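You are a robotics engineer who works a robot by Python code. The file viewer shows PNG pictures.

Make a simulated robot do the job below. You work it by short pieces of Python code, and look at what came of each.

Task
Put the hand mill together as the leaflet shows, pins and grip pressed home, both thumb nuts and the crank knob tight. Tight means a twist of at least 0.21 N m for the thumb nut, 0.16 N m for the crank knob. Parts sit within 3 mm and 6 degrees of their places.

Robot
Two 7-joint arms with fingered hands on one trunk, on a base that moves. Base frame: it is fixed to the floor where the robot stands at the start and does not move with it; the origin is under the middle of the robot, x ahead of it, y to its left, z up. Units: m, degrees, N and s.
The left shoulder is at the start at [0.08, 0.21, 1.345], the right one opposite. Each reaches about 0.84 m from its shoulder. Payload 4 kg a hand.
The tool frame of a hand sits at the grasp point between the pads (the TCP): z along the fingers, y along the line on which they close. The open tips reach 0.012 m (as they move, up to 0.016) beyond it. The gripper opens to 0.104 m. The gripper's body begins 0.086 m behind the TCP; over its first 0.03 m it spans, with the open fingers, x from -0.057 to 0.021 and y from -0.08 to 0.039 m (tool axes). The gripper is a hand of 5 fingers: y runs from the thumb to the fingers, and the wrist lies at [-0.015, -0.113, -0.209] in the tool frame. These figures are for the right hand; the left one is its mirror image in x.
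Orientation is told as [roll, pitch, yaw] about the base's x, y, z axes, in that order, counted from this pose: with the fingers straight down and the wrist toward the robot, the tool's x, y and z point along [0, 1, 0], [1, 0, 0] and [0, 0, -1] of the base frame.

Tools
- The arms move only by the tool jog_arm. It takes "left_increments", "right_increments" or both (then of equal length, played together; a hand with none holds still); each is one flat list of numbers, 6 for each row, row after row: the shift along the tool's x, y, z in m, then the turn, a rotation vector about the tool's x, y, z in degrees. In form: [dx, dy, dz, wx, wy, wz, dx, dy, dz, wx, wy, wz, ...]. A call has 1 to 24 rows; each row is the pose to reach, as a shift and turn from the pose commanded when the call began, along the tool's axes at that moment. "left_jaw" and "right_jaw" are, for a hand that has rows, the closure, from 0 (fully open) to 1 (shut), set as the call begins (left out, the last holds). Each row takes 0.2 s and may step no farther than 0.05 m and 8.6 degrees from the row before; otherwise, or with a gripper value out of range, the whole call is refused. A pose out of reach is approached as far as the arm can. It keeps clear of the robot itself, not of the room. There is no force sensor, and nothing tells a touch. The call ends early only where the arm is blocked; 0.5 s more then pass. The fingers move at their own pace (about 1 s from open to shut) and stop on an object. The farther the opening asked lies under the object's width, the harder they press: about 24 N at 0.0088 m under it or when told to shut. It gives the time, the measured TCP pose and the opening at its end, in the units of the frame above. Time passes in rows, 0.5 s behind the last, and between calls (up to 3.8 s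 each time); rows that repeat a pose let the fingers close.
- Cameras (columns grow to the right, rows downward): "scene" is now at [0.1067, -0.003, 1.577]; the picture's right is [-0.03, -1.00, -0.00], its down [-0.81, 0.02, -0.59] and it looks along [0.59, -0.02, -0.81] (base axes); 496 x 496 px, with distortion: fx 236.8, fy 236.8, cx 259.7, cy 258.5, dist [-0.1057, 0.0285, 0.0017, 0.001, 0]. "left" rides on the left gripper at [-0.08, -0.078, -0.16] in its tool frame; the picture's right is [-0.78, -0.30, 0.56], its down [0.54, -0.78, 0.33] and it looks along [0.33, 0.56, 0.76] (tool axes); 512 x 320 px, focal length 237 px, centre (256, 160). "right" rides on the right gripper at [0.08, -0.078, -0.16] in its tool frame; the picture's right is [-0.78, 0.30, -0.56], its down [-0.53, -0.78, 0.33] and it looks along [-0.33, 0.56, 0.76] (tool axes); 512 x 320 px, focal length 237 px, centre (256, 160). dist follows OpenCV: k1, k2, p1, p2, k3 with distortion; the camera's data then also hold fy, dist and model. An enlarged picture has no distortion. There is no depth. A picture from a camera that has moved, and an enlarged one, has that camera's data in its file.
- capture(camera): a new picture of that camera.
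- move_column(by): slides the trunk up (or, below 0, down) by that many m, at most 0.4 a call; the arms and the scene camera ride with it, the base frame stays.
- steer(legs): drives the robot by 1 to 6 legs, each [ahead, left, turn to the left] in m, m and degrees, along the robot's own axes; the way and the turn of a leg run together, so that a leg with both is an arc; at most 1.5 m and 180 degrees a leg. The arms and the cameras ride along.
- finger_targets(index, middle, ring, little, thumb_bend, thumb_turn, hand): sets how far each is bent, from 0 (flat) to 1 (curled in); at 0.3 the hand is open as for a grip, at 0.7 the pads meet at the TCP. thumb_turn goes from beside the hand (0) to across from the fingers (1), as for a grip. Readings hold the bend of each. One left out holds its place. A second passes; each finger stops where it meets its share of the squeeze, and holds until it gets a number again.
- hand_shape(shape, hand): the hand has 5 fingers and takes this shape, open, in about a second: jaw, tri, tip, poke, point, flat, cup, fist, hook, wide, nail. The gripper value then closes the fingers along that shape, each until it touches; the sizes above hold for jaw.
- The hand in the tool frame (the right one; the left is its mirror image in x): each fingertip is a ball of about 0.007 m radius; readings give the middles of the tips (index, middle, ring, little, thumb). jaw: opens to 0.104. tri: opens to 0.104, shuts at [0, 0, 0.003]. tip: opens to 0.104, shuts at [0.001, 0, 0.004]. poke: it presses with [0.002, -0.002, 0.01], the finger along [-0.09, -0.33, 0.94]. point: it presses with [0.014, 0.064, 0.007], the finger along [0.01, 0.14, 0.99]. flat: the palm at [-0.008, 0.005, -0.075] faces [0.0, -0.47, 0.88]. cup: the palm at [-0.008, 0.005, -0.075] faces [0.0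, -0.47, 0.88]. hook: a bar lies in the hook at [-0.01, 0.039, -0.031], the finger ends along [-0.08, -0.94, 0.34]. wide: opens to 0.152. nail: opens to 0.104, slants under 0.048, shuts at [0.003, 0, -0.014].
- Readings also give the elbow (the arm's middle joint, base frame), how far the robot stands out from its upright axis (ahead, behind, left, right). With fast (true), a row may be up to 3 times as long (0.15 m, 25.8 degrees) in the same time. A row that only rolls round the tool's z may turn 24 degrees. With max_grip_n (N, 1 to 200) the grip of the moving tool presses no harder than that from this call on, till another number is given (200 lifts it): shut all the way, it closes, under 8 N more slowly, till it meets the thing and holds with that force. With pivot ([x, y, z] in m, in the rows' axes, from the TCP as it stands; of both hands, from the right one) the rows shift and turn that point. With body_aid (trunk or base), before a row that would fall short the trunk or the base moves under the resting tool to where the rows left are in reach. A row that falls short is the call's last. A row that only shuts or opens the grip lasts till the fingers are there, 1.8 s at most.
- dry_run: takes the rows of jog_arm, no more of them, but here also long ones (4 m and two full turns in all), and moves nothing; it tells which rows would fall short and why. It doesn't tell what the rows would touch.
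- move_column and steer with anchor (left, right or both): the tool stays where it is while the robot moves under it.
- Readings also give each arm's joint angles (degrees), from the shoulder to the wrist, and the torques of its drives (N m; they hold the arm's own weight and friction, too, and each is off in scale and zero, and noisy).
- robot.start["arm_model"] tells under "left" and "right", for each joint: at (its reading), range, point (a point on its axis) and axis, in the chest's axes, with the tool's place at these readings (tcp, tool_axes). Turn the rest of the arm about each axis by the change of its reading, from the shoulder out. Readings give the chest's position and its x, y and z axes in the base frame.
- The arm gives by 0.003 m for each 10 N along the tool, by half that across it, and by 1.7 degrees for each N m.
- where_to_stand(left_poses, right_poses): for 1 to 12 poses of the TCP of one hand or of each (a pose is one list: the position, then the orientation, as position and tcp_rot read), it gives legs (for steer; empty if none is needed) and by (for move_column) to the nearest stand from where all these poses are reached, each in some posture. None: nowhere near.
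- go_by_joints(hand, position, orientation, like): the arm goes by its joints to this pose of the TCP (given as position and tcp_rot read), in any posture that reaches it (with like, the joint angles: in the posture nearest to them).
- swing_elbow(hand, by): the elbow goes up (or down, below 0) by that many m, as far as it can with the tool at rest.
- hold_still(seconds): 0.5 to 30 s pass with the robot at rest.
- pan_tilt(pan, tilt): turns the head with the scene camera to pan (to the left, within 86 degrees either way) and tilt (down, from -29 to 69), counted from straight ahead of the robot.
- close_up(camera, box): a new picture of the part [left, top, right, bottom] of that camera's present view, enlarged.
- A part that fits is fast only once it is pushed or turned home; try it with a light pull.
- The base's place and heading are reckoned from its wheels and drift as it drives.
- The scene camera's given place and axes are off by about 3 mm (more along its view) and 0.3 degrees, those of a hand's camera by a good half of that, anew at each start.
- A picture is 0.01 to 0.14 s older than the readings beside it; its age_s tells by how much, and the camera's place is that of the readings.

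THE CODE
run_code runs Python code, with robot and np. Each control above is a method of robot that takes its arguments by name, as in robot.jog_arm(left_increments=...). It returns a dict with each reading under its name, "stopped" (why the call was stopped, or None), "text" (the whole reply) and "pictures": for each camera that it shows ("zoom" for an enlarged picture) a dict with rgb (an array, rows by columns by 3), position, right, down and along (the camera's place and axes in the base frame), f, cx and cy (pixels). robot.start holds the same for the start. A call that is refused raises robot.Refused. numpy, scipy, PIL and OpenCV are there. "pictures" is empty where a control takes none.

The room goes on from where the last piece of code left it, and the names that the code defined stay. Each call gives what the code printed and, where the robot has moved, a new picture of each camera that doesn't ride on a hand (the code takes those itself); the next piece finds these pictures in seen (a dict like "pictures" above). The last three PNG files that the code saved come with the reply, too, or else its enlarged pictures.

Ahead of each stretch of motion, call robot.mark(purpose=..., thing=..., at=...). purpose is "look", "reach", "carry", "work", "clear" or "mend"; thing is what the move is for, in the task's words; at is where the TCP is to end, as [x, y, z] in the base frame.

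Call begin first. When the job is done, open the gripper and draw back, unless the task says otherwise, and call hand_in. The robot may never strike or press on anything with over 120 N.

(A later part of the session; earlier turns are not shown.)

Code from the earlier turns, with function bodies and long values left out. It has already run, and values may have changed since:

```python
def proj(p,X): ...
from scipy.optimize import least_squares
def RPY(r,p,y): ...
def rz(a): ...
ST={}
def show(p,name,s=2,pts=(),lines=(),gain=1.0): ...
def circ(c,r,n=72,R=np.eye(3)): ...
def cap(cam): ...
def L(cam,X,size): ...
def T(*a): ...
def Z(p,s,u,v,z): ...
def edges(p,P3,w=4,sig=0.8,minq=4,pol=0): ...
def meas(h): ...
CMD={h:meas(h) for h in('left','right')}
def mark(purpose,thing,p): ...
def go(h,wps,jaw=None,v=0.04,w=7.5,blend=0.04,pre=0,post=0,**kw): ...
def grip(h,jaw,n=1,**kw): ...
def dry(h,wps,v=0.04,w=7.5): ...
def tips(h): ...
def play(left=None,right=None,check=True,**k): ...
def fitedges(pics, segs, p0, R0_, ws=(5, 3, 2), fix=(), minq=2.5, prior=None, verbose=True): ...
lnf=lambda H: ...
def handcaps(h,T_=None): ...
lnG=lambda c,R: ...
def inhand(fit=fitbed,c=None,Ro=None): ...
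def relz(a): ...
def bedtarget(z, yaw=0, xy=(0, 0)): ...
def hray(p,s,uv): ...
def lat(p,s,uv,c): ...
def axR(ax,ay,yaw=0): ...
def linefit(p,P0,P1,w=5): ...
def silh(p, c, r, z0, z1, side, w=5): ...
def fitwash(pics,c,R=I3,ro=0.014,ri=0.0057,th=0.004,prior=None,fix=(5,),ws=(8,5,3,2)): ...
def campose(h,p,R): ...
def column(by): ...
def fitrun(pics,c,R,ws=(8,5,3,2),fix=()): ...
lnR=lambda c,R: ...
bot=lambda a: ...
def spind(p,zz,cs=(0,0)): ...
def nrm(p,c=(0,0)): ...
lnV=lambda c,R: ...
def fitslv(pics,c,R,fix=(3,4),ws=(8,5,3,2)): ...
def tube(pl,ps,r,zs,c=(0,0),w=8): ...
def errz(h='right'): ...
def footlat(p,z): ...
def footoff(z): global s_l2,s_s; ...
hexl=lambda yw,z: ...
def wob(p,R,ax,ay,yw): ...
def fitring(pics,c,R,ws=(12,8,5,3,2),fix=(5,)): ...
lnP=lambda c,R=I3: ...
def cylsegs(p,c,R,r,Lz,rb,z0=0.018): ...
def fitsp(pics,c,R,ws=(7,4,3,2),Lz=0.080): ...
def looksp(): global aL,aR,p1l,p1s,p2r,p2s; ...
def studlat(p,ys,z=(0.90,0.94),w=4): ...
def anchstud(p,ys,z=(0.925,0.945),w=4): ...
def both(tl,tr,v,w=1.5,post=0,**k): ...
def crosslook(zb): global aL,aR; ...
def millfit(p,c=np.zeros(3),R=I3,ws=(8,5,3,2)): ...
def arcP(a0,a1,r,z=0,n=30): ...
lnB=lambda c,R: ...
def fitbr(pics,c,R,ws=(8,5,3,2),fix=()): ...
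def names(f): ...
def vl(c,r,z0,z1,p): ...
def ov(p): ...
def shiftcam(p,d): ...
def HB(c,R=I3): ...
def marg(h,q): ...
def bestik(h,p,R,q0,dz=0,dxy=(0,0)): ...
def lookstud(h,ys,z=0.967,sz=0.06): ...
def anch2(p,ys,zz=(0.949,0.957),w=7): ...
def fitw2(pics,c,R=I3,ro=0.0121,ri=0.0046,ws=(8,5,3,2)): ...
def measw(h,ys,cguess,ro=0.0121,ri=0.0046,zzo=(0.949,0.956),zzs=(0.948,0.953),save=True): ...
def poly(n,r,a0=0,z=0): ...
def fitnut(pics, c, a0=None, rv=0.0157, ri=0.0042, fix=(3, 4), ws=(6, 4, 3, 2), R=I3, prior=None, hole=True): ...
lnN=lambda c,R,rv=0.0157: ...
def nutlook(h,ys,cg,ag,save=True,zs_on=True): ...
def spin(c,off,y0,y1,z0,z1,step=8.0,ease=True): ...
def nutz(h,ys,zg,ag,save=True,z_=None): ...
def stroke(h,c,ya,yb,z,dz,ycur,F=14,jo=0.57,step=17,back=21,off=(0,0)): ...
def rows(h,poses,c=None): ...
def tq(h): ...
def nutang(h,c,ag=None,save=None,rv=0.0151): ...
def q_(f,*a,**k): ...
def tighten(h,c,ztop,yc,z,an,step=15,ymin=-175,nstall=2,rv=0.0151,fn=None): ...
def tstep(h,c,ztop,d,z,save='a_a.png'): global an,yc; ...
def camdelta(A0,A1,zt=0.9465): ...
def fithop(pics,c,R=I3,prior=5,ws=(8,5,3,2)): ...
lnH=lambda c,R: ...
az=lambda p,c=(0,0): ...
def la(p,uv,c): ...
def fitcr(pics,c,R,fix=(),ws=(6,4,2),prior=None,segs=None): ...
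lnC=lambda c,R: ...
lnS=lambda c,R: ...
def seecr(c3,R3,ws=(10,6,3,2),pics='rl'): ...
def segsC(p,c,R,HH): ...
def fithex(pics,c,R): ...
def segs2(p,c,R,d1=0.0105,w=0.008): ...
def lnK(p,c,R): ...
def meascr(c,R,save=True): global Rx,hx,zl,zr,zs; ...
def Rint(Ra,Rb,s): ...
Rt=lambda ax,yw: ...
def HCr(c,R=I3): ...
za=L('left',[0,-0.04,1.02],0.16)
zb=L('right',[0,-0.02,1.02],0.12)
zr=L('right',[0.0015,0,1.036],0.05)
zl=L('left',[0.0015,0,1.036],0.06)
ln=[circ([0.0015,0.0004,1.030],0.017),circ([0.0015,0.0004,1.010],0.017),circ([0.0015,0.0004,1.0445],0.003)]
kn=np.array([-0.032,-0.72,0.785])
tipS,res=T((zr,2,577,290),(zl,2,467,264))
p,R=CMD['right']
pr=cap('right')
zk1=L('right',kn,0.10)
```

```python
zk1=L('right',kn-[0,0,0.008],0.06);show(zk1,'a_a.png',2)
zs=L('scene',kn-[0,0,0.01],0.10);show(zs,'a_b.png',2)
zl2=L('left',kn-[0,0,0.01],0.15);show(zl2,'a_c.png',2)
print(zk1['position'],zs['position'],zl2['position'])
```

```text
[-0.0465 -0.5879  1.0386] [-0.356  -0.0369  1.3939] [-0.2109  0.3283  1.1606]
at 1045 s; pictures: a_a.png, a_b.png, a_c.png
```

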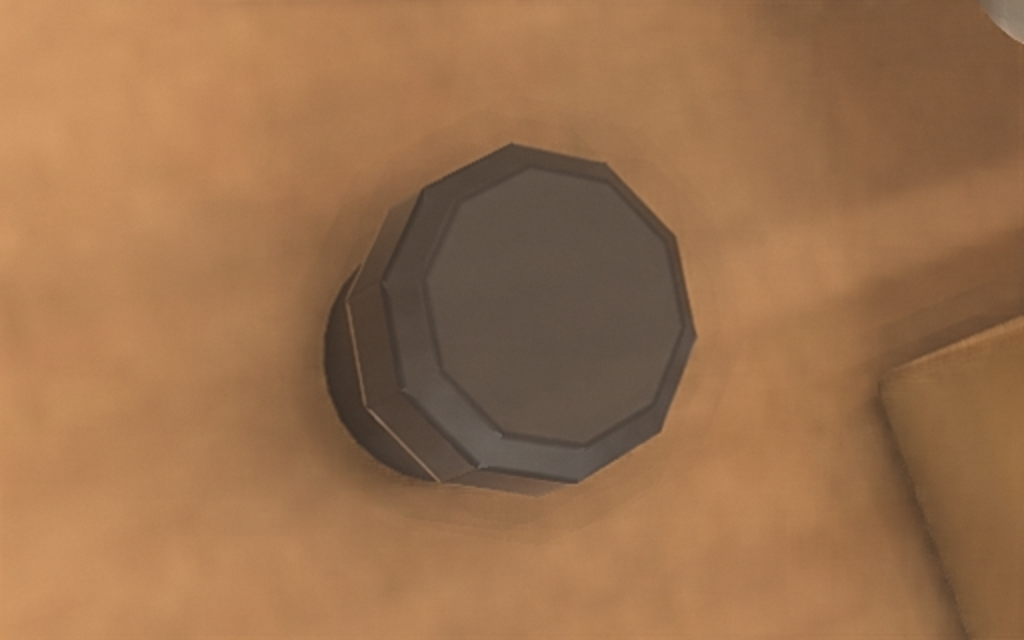

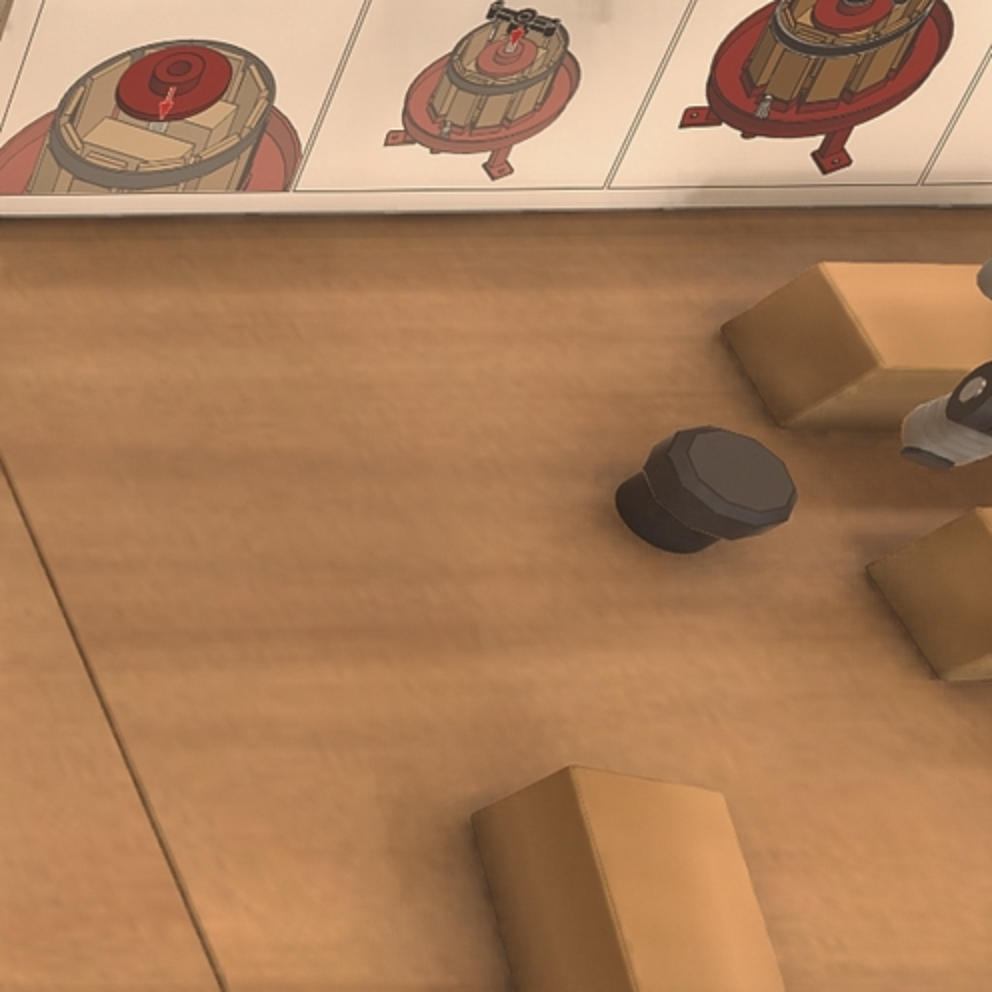

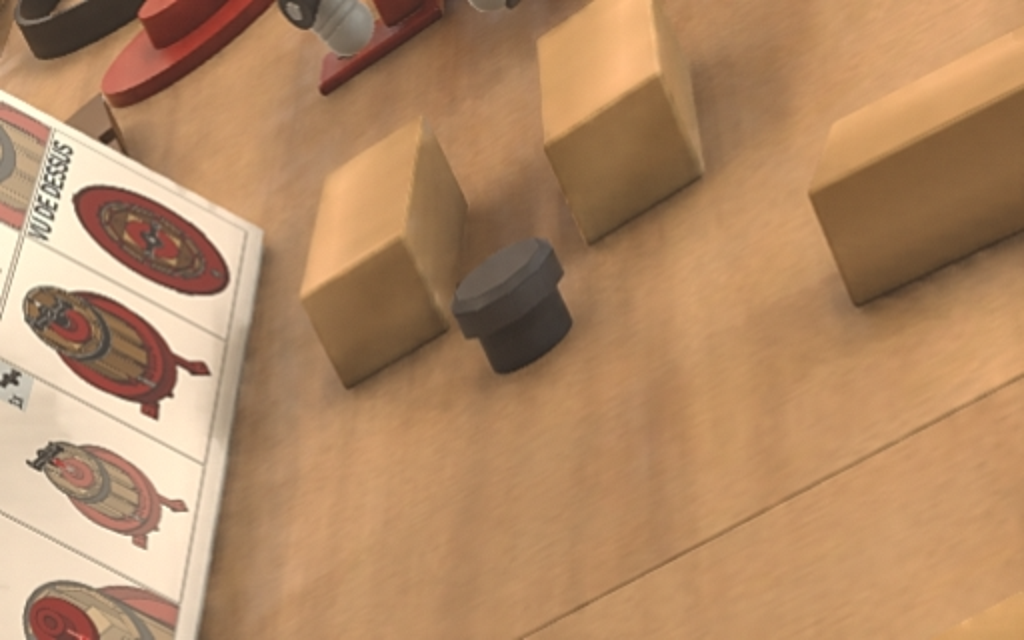

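```python
def px(u,v): return np.array([(u+0.5)/2-0.5,(v+0.5)/2-0.5])
topv=[(533,167),(612,185),(668,243),(683,328),(655,405),(584,444),(501,434),(441,371),(427,281),(460,202)]
outv=[(513,143),(605,163),(676,235),(696,335),(662,431),(577,483),(480,466),(404,390),(385,283),(424,189)]
lowv={5:(538,495),6:(440,481),7:(368,408),8:(348,298),9:(390,210)}
foot=[(324,355),(335,412),(370,456),(410,476),(338,296)]
def fk(q):
    cx,cy,a0,rv,rt,rf,hf,h1,h2=q;o=[]
    V=lambda r,h,i:np.array([cx+r*np.cos(a0-i*np.pi/5),cy+r*np.sin(a0-i*np.pi/5),0.7605+h])
    for i,u in enumerate(topv): o+=list(proj(zk1,V(rt,h2,i))-px(*u))
    for i,u in enumerate(outv): o+=list(proj(zk1,V(rv,h1,i))-px(*u))
    for i,u in lowv.items(): o+=list(proj(zk1,V(rv,hf,i))-px(*u))
    for u in foot:
        P=Z(zk1,2,*u,0.7605);o.append((np.hypot(P[0]-cx,P[1]-cy)-rf)*5000)
    return np.array(o)
best=None
for a in np.radians([0,60,120,180,240,300]):
    s=least_squares(fk,[-0.032,-0.72,a,0.017,0.014,0.012,0.014,0.021,0.024],x_scale=[1e-3,1e-3,.1]+[1e-3]*6)
    if best is None or s.cost<best.cost: best=s
print(best.x*1000,np.degrees(best.x[2])%36,np.abs(best.fun).max())
KQ=best.x.copy()
def lnK(c,R,q=KQ):
    # c = middle of the foot's underside
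    rv,rt,rf,hf,h1,h2=q[3:]
    return [c+circ([0,0,0],rf,40)@R.T,c+poly(10,rv,0,hf)@R.T,c+poly(10,rv,0,h1)@R.T,c+poly(10,rt,0,h2)@R.T]
kb=np.array([KQ[0],KQ[1],0.7605]);Rk=rz(np.degrees(KQ[2]))
show(zk1,'a_a.png',2,lines=lnK(kb,Rk));show(zs,'a_b.png',2,lines=lnK(kb,Rk));show(zl2,'a_c.png',2,lines=lnK(kb,Rk))
```

```text
[ -32.9431 -719.0683 3010.2388  -16.6226  -13.6622   12.4293   16.8508
   25.7828   28.6953] 28.473975972437188 1.5819158961465973
at 1045 s; pictures: a_a.png, a_b.png, a_c.png
```

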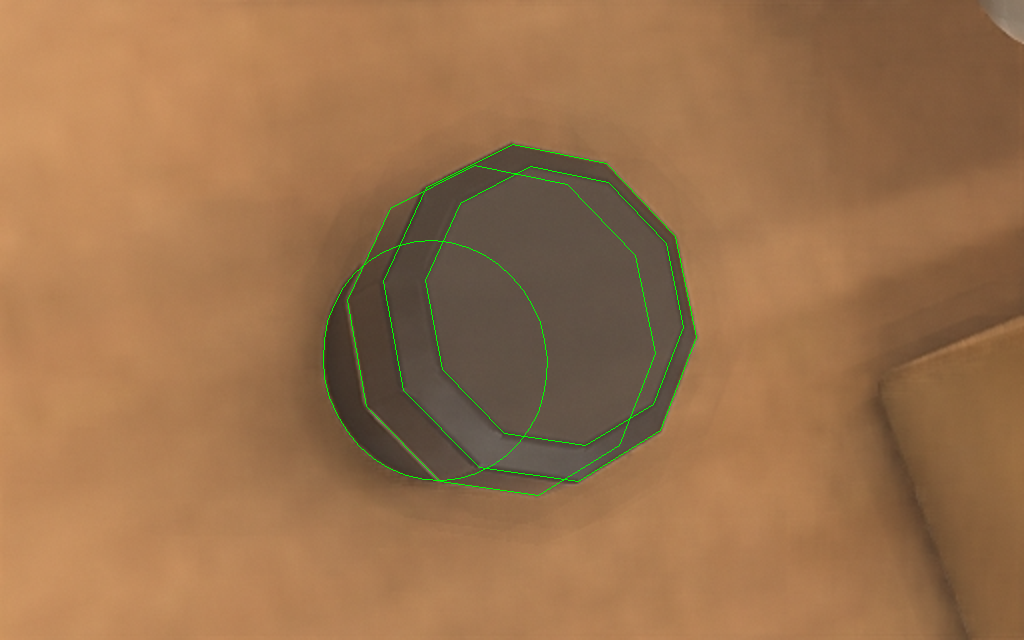

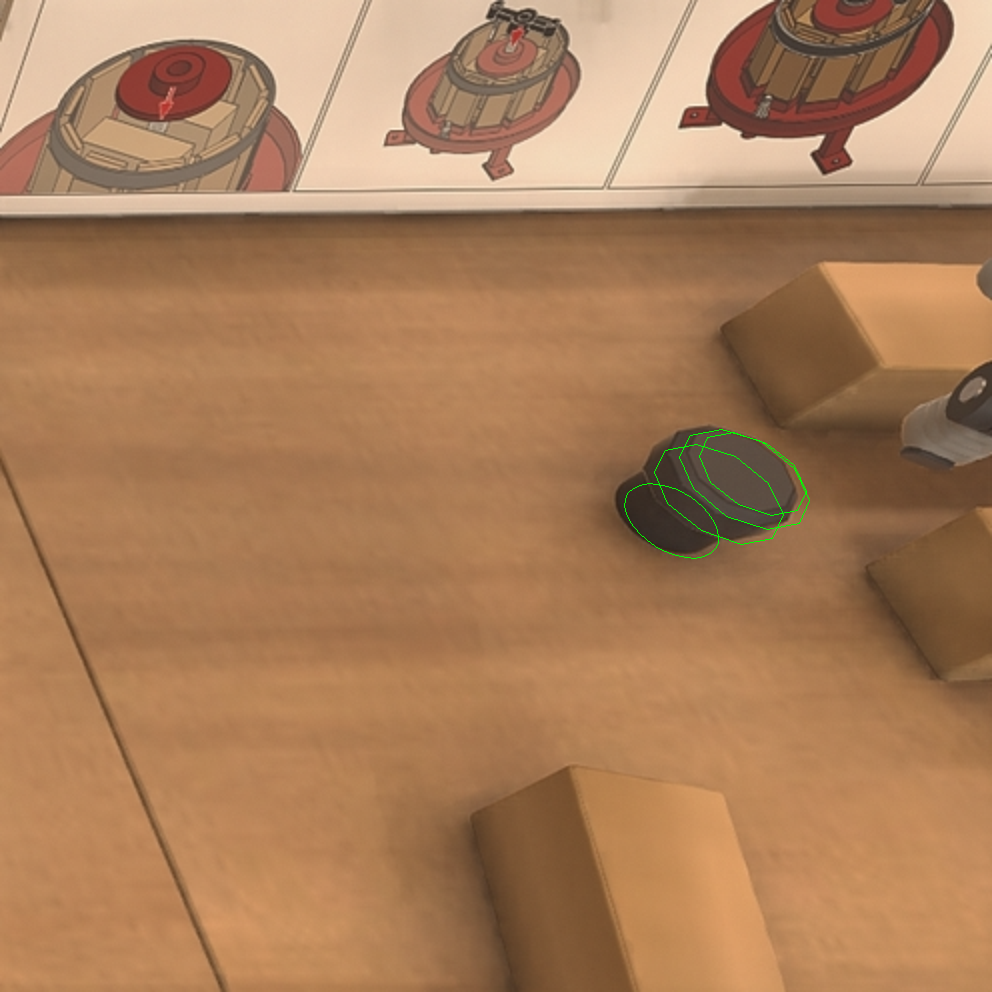

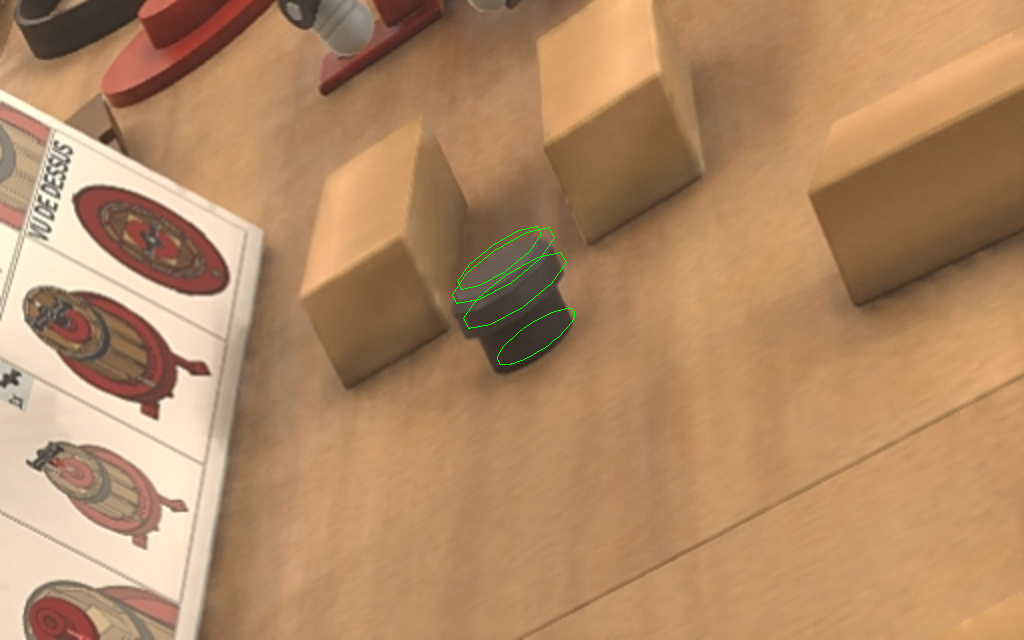

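```python
KQ[3]=abs(KQ[3]);KQ[4]=abs(KQ[4])
bl={'A0':(780,427),'A1':(721,329),'B0':(866,568),'B1':(940,679),'C0':(472,817)}
for k,u in bl.items(): print(k,Z(zs,2,*u,0.7605))
for k,u in {'A0t':(881,367),'A1t':(821,263),'B0t':(978,508),'C0t':(572,766),'C1t':(724,794)}.items(): print(k,Z(zs,2,*u,0.7605+0.035))
print(T((zs,2,881,367),(zl2,2,404,238)),T((zs,2,978,508),(zl2,2,544,146)))
print(np.array(ST['right_fingertips']))
for c in handcaps('right'): print(c)
q0=ST['right_joint angles']
for dz in(0,0.05,0.1):
    print('dz',dz);q=[0,100,-90,100,65,-95,97]
    for yw in(-60,-30,0,30,60,90,120,150,170,190):
        b=bestik('right',[0,0,1.055],rz(yw)@RPY(0,0,0),q,dz=dz);print(yw,b)
        if b: q=b[1]
```

```text
A0 [-0.0016 -0.7685  0.7605]
A1 [ 0.0337 -0.7691  0.7605]
B0 [-0.0493 -0.7679  0.7605]
B1 [-0.0847 -0.7693  0.7605]
C0 [-0.124  -0.6162  0.7605]
A0t [-0.0015 -0.7683  0.7955]
A1t [ 0.035  -0.7709  0.7955]
B0t [-0.0481 -0.7694  0.7955]
C0t [-0.1231 -0.6173  0.7955]
C1t [-0.1314 -0.6533  0.7955]
(array([-0.0016, -0.7692,  0.7945]), [0.0005, 0.0005]) (array([-0.0488, -0.7687,  0.7959]), [0.0005, 0.0005])
[[ 0.0003  0.0326  0.0039]
 [-0.0081 -0.0042 -0.0475]
 [-0.0249 -0.0078 -0.0556]
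 [-0.0358 -0.0078 -0.0623]
 [ 0.     -0.0332  0.0028]]
('f0', array([ 0.012,  0.024, -0.078]), array([ 0.0066,  0.0388, -0.0412]), 0.0095)
('f0', array([ 0.0066,  0.0388, -0.0412]), array([ 0.0034,  0.0397, -0.0191]), 0.0088)
('f0', array([ 0.0034,  0.0397, -0.0191]), array([0.0003, 0.0326, 0.0039]), 0.0078)
('palm', array([ 0.012,  0.021, -0.081]), array([ 0.0012, -0.05  , -0.132 ]), 0.013)
('f1', array([-0.008,  0.029, -0.075]), array([-0.0081,  0.0307, -0.031 ]), 0.0095)
('f1', array([-0.0081,  0.0307, -0.031 ]), array([-0.0081,  0.0158, -0.0362]), 0.0088)
('f1', array([-0.0081,  0.0158, -0.0362]), array([-0.0081, -0.0042, -0.0475]), 0.0078)
('palm', array([-0.008,  0.026, -0.078]), array([-0.0108, -0.05  , -0.132 ]), 0.013)
('f2', array([-0.027,  0.024, -0.08 ]), array([-0.0258,  0.0264, -0.0391]), 0.0095)
('f2', array([-0.0258,  0.0264, -0.0391]), array([-0.0253,  0.0118, -0.0442]), 0.0088)
('f2', array([-0.0253,  0.0118, -0.0442]), array([-0.0249, -0.0078, -0.0556]), 0.0078)
('palm', array([-0.027,  0.021, -0.083]), array([-0.0222, -0.05  , -0.132 ]), 0.013)
('f3', array([-0.045,  0.016, -0.088]), array([-0.0407,  0.0283, -0.0544]), 0.0095)
('f3', array([-0.0407,  0.0283, -0.0544]), array([-0.0383,  0.0132, -0.0556]), 0.0088)
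('f3', array([-0.0383,  0.0132, -0.0556]), array([-0.0358, -0.0078, -0.0623]), 0.0078)
('palm', array([-0.045,  0.013, -0.091]), array([-0.033, -0.05 , -0.132]), 0.013)
('thumb', array([ 0.003, -0.042, -0.098]), array([ 0.001, -0.045, -0.05 ]), 0.017)
('thumb', array([ 0.001, -0.045, -0.05 ]), array([ 0.    , -0.0429, -0.0152]), 0.011)
('thumb', array([ 0.    , -0.0429, -0.0152]), array([ 0.    , -0.0332,  0.0028]), 0.0085)
('wrist', array([-0.015, -0.068, -0.15 ]), array([-0.015, -0.113, -0.209]), 0.039)
('cam', array([ 0.084, -0.085, -0.169]), array([ 0.085, -0.087, -0.172]), 0.024)
('cam', array([ 0.085, -0.09 , -0.175]), array([ 0.   , -0.085, -0.175]), 0.009)
dz 0
Traceback (most recent call last):
  File "code323", line 12, in <module>
    b=bestik('right',[0,0,1.055],rz(yw)@RPY(0,0,0),q,dz=dz);print(yw,b)
  File "code233", line 5, in bestik
    q,e,Ps=ik(h,pl,Rl,q0,marg=m,iters=150)
           ~~^^^^^^^^^^^^^^^^^^^^^^^^^^^^^
  File "code20", line 25, in ik
    pp,RR,Ps,As=fk(h,q,True)
                ~~^^^^^^^^^^
TypeError: fk() takes 1 positional argument but 3 were given
at 1045 s; pictures: none, as the robot has not moved
```

```python
import linecache,re,ast
srcs={k:''.join(v[2]) for k,v in linecache.cache.items() if k.startswith('code') and len(v)>2}
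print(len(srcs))
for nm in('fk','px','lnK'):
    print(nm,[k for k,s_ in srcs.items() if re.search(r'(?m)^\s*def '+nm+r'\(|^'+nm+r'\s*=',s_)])
def restore(nm,key):
    t=ast.parse(srcs[key])
    for n in t.body:
        if isinstance(n,ast.FunctionDef) and n.name==nm:
            code=ast.get_source_segment(srcs[key],n);print(code);exec(code,globals())
restore('fk','code20')
```

```text
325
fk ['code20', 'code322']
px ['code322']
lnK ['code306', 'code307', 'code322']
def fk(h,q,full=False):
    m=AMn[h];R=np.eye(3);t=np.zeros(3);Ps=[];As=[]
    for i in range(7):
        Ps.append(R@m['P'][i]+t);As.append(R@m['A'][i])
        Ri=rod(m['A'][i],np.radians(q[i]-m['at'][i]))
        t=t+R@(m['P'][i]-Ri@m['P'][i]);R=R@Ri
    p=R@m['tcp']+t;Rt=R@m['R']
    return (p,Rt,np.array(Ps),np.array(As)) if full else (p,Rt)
at 1045 s; pictures: none, as the robot has not moved
```

```python
for dz in(0,0.06,0.12):
    print('dz',dz);q=[0,100,-90,100,65,-95,97]
    for yw in(-60,-30,0,30,60,90,120,150,170,190):
        b=bestik('right',[0,0,1.055],rz(yw)@RPY(0,0,0),q,dz=dz);print(yw,b)
        if b: q=b[1]
ks=[k for k,s_ in srcs.items() if 'stroke(' in s_];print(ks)
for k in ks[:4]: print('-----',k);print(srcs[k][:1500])
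```

```text
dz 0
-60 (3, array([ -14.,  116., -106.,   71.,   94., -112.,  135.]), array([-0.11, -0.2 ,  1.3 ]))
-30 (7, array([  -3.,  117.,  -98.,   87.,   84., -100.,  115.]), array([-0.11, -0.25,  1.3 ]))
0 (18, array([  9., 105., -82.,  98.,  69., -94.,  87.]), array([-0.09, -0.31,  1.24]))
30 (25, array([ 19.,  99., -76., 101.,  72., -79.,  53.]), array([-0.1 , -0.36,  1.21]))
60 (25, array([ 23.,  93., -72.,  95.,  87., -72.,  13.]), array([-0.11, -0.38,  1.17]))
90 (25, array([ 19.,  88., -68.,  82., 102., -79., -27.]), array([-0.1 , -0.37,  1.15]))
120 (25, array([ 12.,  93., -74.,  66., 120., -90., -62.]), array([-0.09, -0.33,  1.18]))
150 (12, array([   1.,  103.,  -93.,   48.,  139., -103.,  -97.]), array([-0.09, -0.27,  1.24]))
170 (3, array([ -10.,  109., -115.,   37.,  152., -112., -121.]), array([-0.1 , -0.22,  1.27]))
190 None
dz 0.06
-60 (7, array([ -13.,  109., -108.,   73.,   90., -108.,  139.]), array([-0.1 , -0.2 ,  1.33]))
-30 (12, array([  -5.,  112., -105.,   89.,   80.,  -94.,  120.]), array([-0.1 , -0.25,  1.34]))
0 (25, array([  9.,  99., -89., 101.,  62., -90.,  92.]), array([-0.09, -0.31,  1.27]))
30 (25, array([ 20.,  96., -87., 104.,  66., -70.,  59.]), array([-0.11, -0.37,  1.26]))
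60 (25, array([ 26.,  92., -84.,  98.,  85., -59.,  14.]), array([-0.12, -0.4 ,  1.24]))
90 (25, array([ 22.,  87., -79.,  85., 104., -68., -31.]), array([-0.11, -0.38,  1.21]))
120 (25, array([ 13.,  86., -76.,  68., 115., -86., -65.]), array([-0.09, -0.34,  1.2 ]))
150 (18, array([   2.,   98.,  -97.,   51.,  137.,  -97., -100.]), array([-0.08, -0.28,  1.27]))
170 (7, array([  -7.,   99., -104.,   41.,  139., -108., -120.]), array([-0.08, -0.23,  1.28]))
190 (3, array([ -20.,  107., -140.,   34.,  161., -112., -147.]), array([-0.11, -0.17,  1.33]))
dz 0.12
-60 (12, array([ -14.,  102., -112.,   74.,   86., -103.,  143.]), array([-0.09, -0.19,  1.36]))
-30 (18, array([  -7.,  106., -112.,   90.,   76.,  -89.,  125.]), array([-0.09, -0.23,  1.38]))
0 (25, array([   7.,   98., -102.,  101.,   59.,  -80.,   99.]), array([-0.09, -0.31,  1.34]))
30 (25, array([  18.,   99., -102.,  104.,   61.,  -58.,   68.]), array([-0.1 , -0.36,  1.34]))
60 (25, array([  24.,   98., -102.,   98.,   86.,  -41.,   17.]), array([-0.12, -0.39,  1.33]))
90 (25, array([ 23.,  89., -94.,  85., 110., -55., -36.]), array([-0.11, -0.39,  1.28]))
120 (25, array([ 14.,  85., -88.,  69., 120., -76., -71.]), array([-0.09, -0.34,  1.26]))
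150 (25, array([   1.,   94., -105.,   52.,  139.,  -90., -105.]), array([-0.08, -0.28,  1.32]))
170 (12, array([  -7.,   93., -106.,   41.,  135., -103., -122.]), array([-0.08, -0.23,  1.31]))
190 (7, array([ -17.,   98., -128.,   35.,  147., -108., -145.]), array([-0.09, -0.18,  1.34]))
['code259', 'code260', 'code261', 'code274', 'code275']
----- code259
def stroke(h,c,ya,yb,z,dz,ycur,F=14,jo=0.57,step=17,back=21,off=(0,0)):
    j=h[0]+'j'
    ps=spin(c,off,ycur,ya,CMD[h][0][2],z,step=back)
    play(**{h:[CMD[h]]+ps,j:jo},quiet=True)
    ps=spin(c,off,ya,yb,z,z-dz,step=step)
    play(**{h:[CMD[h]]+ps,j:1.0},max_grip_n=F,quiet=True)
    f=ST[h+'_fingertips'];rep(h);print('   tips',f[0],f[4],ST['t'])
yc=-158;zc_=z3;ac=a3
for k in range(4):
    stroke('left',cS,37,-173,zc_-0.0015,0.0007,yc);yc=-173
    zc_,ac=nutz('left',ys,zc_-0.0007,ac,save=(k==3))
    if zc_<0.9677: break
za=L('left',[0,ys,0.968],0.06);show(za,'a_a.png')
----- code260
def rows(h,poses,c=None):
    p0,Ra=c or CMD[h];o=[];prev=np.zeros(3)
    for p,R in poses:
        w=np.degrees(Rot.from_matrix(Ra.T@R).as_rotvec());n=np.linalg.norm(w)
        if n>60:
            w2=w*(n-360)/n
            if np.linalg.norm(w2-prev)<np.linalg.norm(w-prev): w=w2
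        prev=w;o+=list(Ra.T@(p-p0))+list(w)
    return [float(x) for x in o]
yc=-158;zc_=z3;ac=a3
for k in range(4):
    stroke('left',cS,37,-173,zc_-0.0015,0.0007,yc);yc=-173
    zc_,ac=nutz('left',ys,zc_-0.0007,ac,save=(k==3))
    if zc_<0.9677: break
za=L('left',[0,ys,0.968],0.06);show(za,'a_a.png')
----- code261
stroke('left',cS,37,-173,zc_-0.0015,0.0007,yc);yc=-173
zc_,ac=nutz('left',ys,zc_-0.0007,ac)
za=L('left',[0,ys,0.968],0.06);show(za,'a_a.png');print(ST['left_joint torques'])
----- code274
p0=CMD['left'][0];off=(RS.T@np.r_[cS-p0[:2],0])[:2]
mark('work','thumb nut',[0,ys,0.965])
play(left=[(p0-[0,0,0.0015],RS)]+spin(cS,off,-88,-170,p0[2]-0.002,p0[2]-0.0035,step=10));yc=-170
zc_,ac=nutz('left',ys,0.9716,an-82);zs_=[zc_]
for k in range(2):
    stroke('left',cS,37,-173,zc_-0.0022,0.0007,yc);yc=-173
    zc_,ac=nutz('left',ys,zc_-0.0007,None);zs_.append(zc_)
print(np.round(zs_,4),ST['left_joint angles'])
at 1045 s; pictures: none, as the robot has not moved
```

```python
RK=rz(-25.5)@RPY(0,0,0)
mark('reach','crank knob',[kb[0],kb[1],0.785])
go('right',[([kb[0],kb[1],0.835],RK),([kb[0],kb[1],0.808],RK)],v=0.03,blend=0.02)
def segK(q=KQ,vis=None):
    rv,rt,rf,hf,h1,h2=q[3:]
    P1=poly(10,rv,0,h1);P2=poly(10,rt,0,h2)
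    return [[P1[i],P1[i+1]] for i in range(10)]+[[P2[i],P2[i+1]] for i in range(10)]
zk2=L('right',kb+[0,0,0.02],0.06)
c2,R2=fitedges([zk2],[segK()],kb,Rk,ws=(14,8,4,2),fix=(2,3,4),minq=2)
show(zk2,'a_a.png',2,lines=lnK(c2,R2));print(tips('right')[[0,4]])
```

```text
R [-0.0339 -0.718   0.8087] [  0.1   0.3 -25.3] err mm [-0.9  1.   0.7] deg [0.2 0.2 0.2] w 0.0493 elb [-0.4  -0.52  1.04]
fit [-0.0309 -0.7197  0.7605] [  0.     0.   172.49] med 0.65 500
[[-0.0043 -0.7317  0.8046]
 [-0.0639 -0.7038  0.8061]]
at 1047 s; pictures: scene, a_a.png
```

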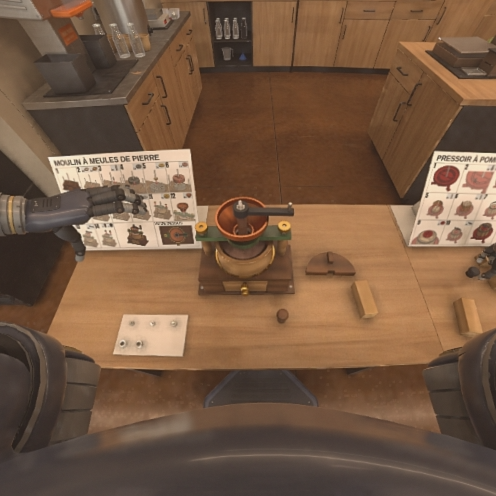

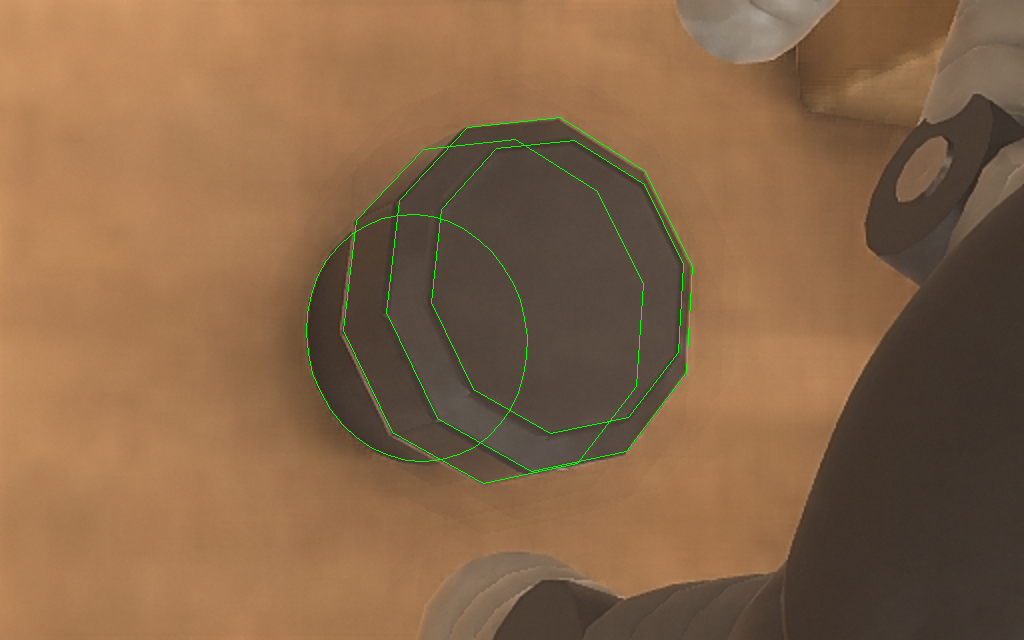

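```python
kb=np.array([-0.0314,-0.7195,0.7605]);Rk=R2
go('right',[([kb[0],kb[1],0.785],RK)],v=0.02)
grip('right',1.0,max_grip_n=14)
print(np.array(ST['right_fingertips'])[[0,4]],tips('right')[[0,4]])
zk3=L('right',kb+[0,0,0.02],0.07)
c3,R3=fitedges([zk3],[segK()],kb,Rk,ws=(14,8,4,2),fix=(2,3,4),minq=2)
show(zk3,'a_a.png',2,lines=lnK(c3,R3))
zl2=L('left',kb+[0,0,0.02],0.15);show(zl2,'a_b.png',2)
```

```text
R [-0.0307 -0.7184  0.7863] [  0.1   0.3 -25.3] err mm [0.7 1.1 1.3] deg [0.2 0.2 0.2] w 0.0493 elb [-0.39 -0.51  1.03]
R [-0.0309 -0.7184  0.7863] [  0.1   0.3 -25.3] err mm [0.5 1.1 1.3] deg [0.2 0.2 0.2] w 0.0277 elb [-0.39 -0.51  1.03]
[[-0.0001  0.0194  0.0036]
 [ 0.0005 -0.0237  0.0031]] [[-0.0134 -0.7268  0.7826]
 [-0.0521 -0.7078  0.7833]]
fit [-0.0338 -0.717   0.7605] [  0.     0.   172.25] med 1.01 500
at 1050 s; pictures: scene, a_a.png, a_b.png
```

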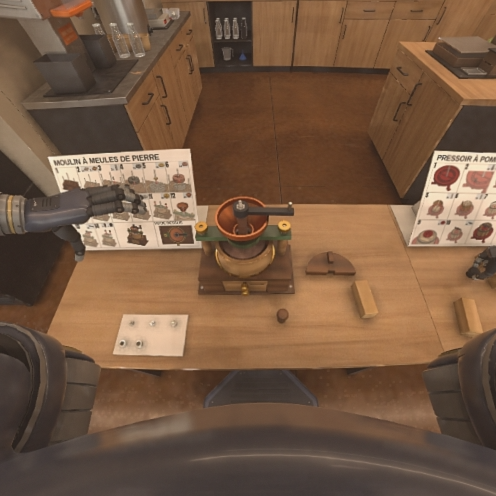

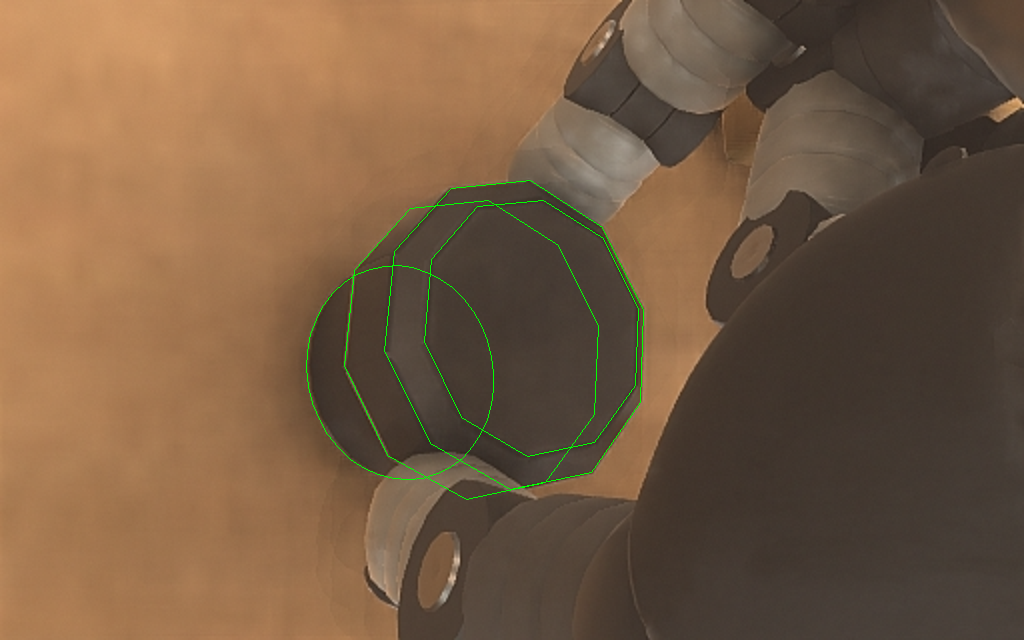

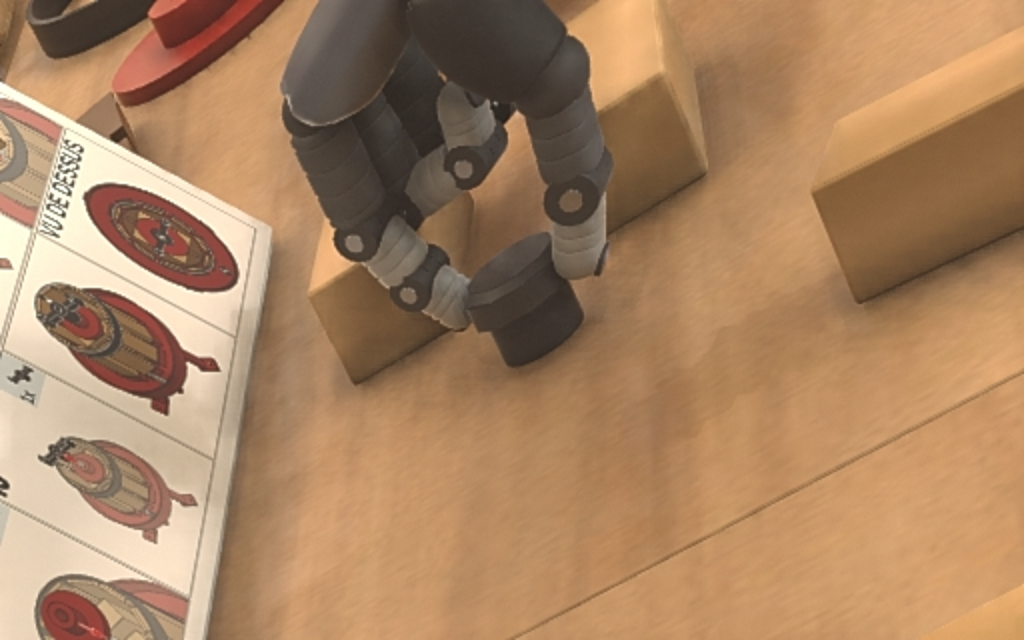

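```python
RS=rz(95)@RPY(0,0,0)
offK=RK.T@(c3-meas('right')[0]);print(offK)
cS=np.array([0.0008,0.0008])
pS=np.r_[cS,0]-RS@np.array([offK[0],offK[1],0]);pS[2]=1.085
mark('carry','crank knob',pS)
p=CMD['right'][0]
go('right',[(p+[0,0,0.06],RK),([-0.05,-0.62,0.97],rz(-10)@RPY(0,0,0)),([-0.04,-0.28,1.11],rz(55)@RPY(0,0,0)),(pS+[0,-0.02,0.03],RS),(pS,RS)],v=0.042,w=7.5)
print(np.array(ST['right_fingertips'])[[0,4]],ST['right_joint angles'])
zr=L('right',[0,0,1.062],0.08);zl=L('left',[0,0,1.058],0.08)
kc=meas('right')[0]+meas('right')[1]@offK;Rkc=RS@RK.T@R3
show(zr,'a_a.png',2,lines=lnK(kc,Rkc));show(zl,'a_b.png',2,lines=lnK(kc,Rkc))
```

```text
[ 0.     -0.0032  0.0258]
R [0.0023 0.0033 1.0853] [ 0.3 -0.1 94.9] err mm [ 1.7 -0.7  0.3] deg [ 0.1  0.3 -0.1] w 0.0275 elb [-0.11 -0.36  1.19]
[[-0.0001  0.0194  0.0036]
 [-0.0003 -0.0232  0.0032]] [18.5, 95.7, -70.5, 77.9, 112.4, -79.1, -33.1]
at 1056 s; pictures: scene, a_a.png, a_b.png
```

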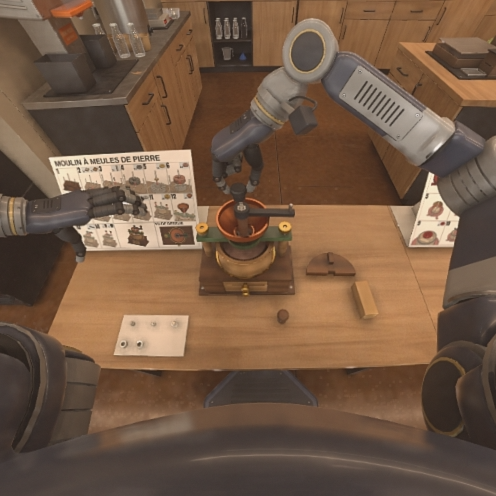

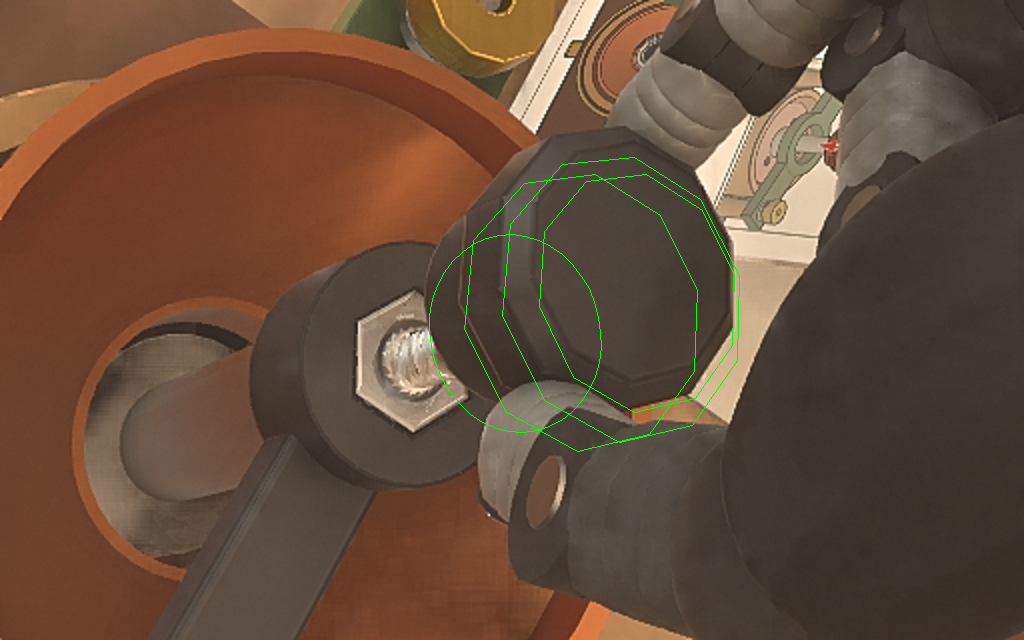

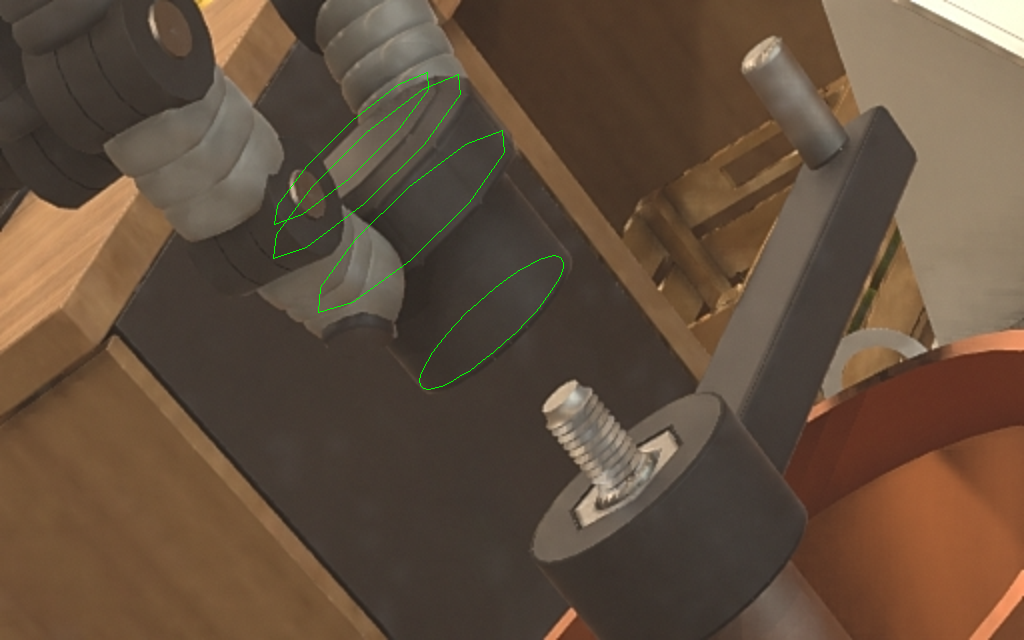

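```python
zs=L('scene',[0,0,1.055],0.05)
show(zr,'a_a.png',2,gain=1.6);show(zl,'a_b.png',2,gain=1.8);show(zs,'a_c.png',2,gain=1.5)
```

```text
at 1056 s; pictures: a_a.png, a_b.png, a_c.png
```

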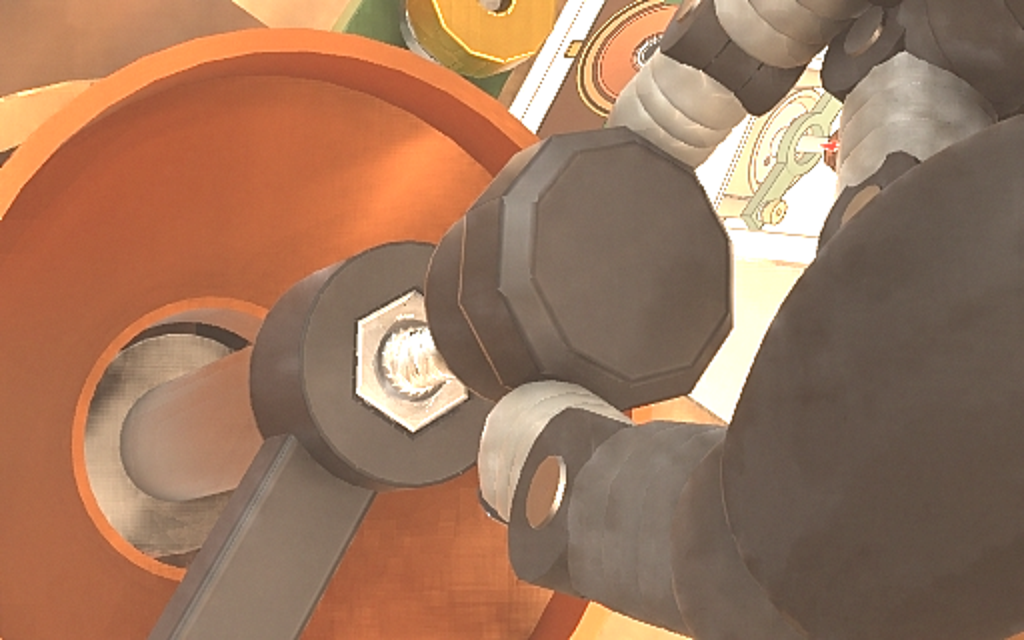

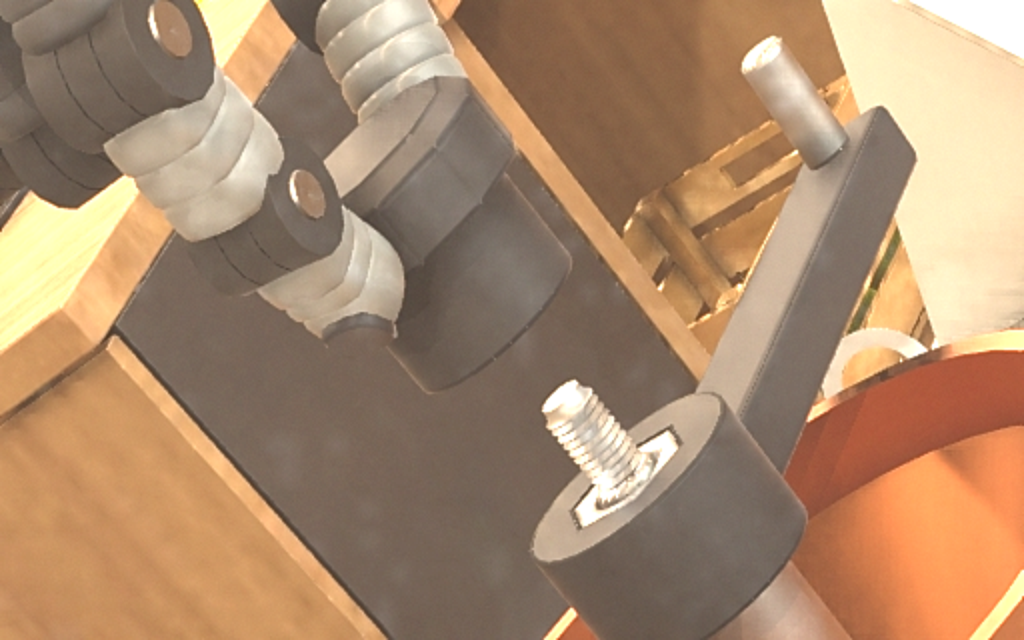

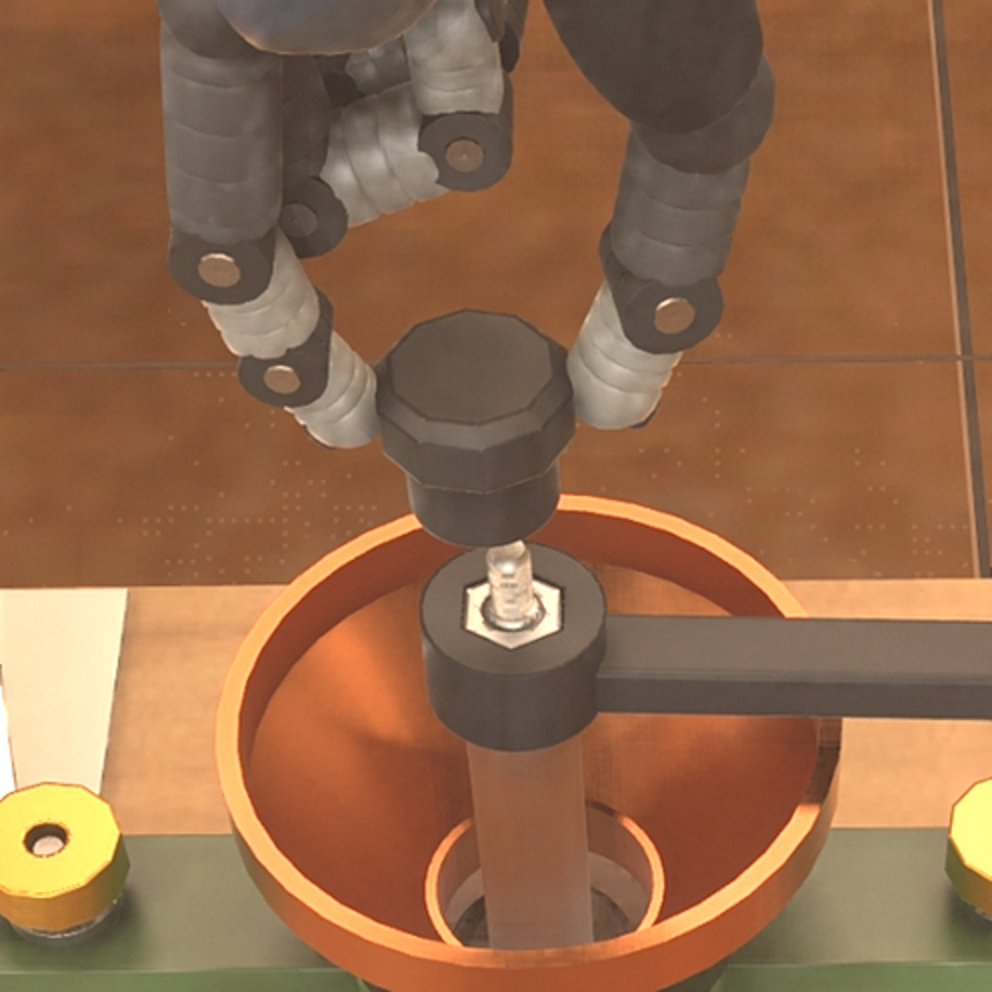

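```python
def alignhub(p,c=(0.001,0.0008,1.030),ws=(10,6,3,2),arc=None):
    c=np.array(c,float);d=np.zeros(3);B=np.c_[p['right'],p['down']];r=0.0166
    for w in ws:
        P=circ([0,0,0],r,90) if arc is None else arcP(arc[0],arc[1],r,0,70)
        q=shiftcam(p,d);E=edges(q,c+P,w,minq=2)
        f=lambda y:np.array([(proj(q,c+B@y[:2]+P[i]*(1+y[2]/r))-pt)@nn for i,pt,nn in E])
        s=least_squares(f,np.zeros(3),loss='cauchy',f_scale=0.5,x_scale=1e-3);d=d+B@s.x[:2];r+=s.x[2]
    print('cam',p['cam'],'shift',np.round(d*1000,1),'r',round(r,4),'med',np.round(np.median(np.abs(s.fun)),2));return shiftcam(p,d)
def segKv(p,c,R,q=KQ,foot=True):
    rv,rt,rf,hf,h1,h2=q[3:];v=R.T@(p['position']-c);az=np.degrees(np.arctan2(v[1],v[0]))
    P0=poly(10,rv,0,hf);P1=poly(10,rv,0,h1);P2=poly(10,rt,0,h2);S=[[P2[i],P2[i+1]] for i in range(10)]
    for i in range(10):
        cs=np.cos(np.radians(i*36+18-az))
        if cs>0.1: S+=[[P0[i],P0[i+1]],[P1[i],P1[i+1]]]
        elif v[2]/np.linalg.norm(v)>0.75: S+=[[P1[i],P1[i+1]]]
    if foot:
        S+=[arcP(az-80,az+80,rf,0,50)]
        if v[2]/np.linalg.norm(v)<0.75:
            for sg in(-88,88): e=rz(az+sg)@[rf,0,0];S+=[[e+[0,0,0.001],e+[0,0,0.008]]]
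    return S
def fitK(pics,c,R,ws=(12,7,4,2),fix=(),prior=None):
    for w in ws: c,R=fitedges(pics,[segKv(p,c,R) for p in pics],c,R,ws=(w,),fix=fix,minq=1.2,verbose=(w==ws[-1]),prior=prior)
    return c,R
HC=np.array([0.001,0.0008,1.030])
ar,al,as_=alignhub(zr),alignhub(zl),alignhub(zs)
kc,Rkc=fitK([ar,al,as_],kc+[0,0.003,0],Rkc)
print('lean',np.degrees(Rkc[:2,2]))
hl=[circ(HC,0.0166),circ(HC+[0,0,0.0155],0.003)]
for p,n in((ar,'a_a.png'),(al,'a_b.png'),(as_,'a_c.png')): show(p,n,2,lines=lnK(kc,Rkc)+hl,gain=1.4)
```

```text
cam right shift [1.  0.1 0.5] r 0.0171 med 0.77
cam left shift [ 0.3 -0.8  1.4] r 0.0162 med 0.4
cam scene shift [-0.2 -1.1 -0.1] r 0.0162 med 0.44
fit [-0.0033  0.0032  1.0591] [-10.22   1.61 -68.07] med 0.94 1317
lean [10.0238  2.3272]
at 1056 s; pictures: a_a.png, a_b.png, a_c.png
```

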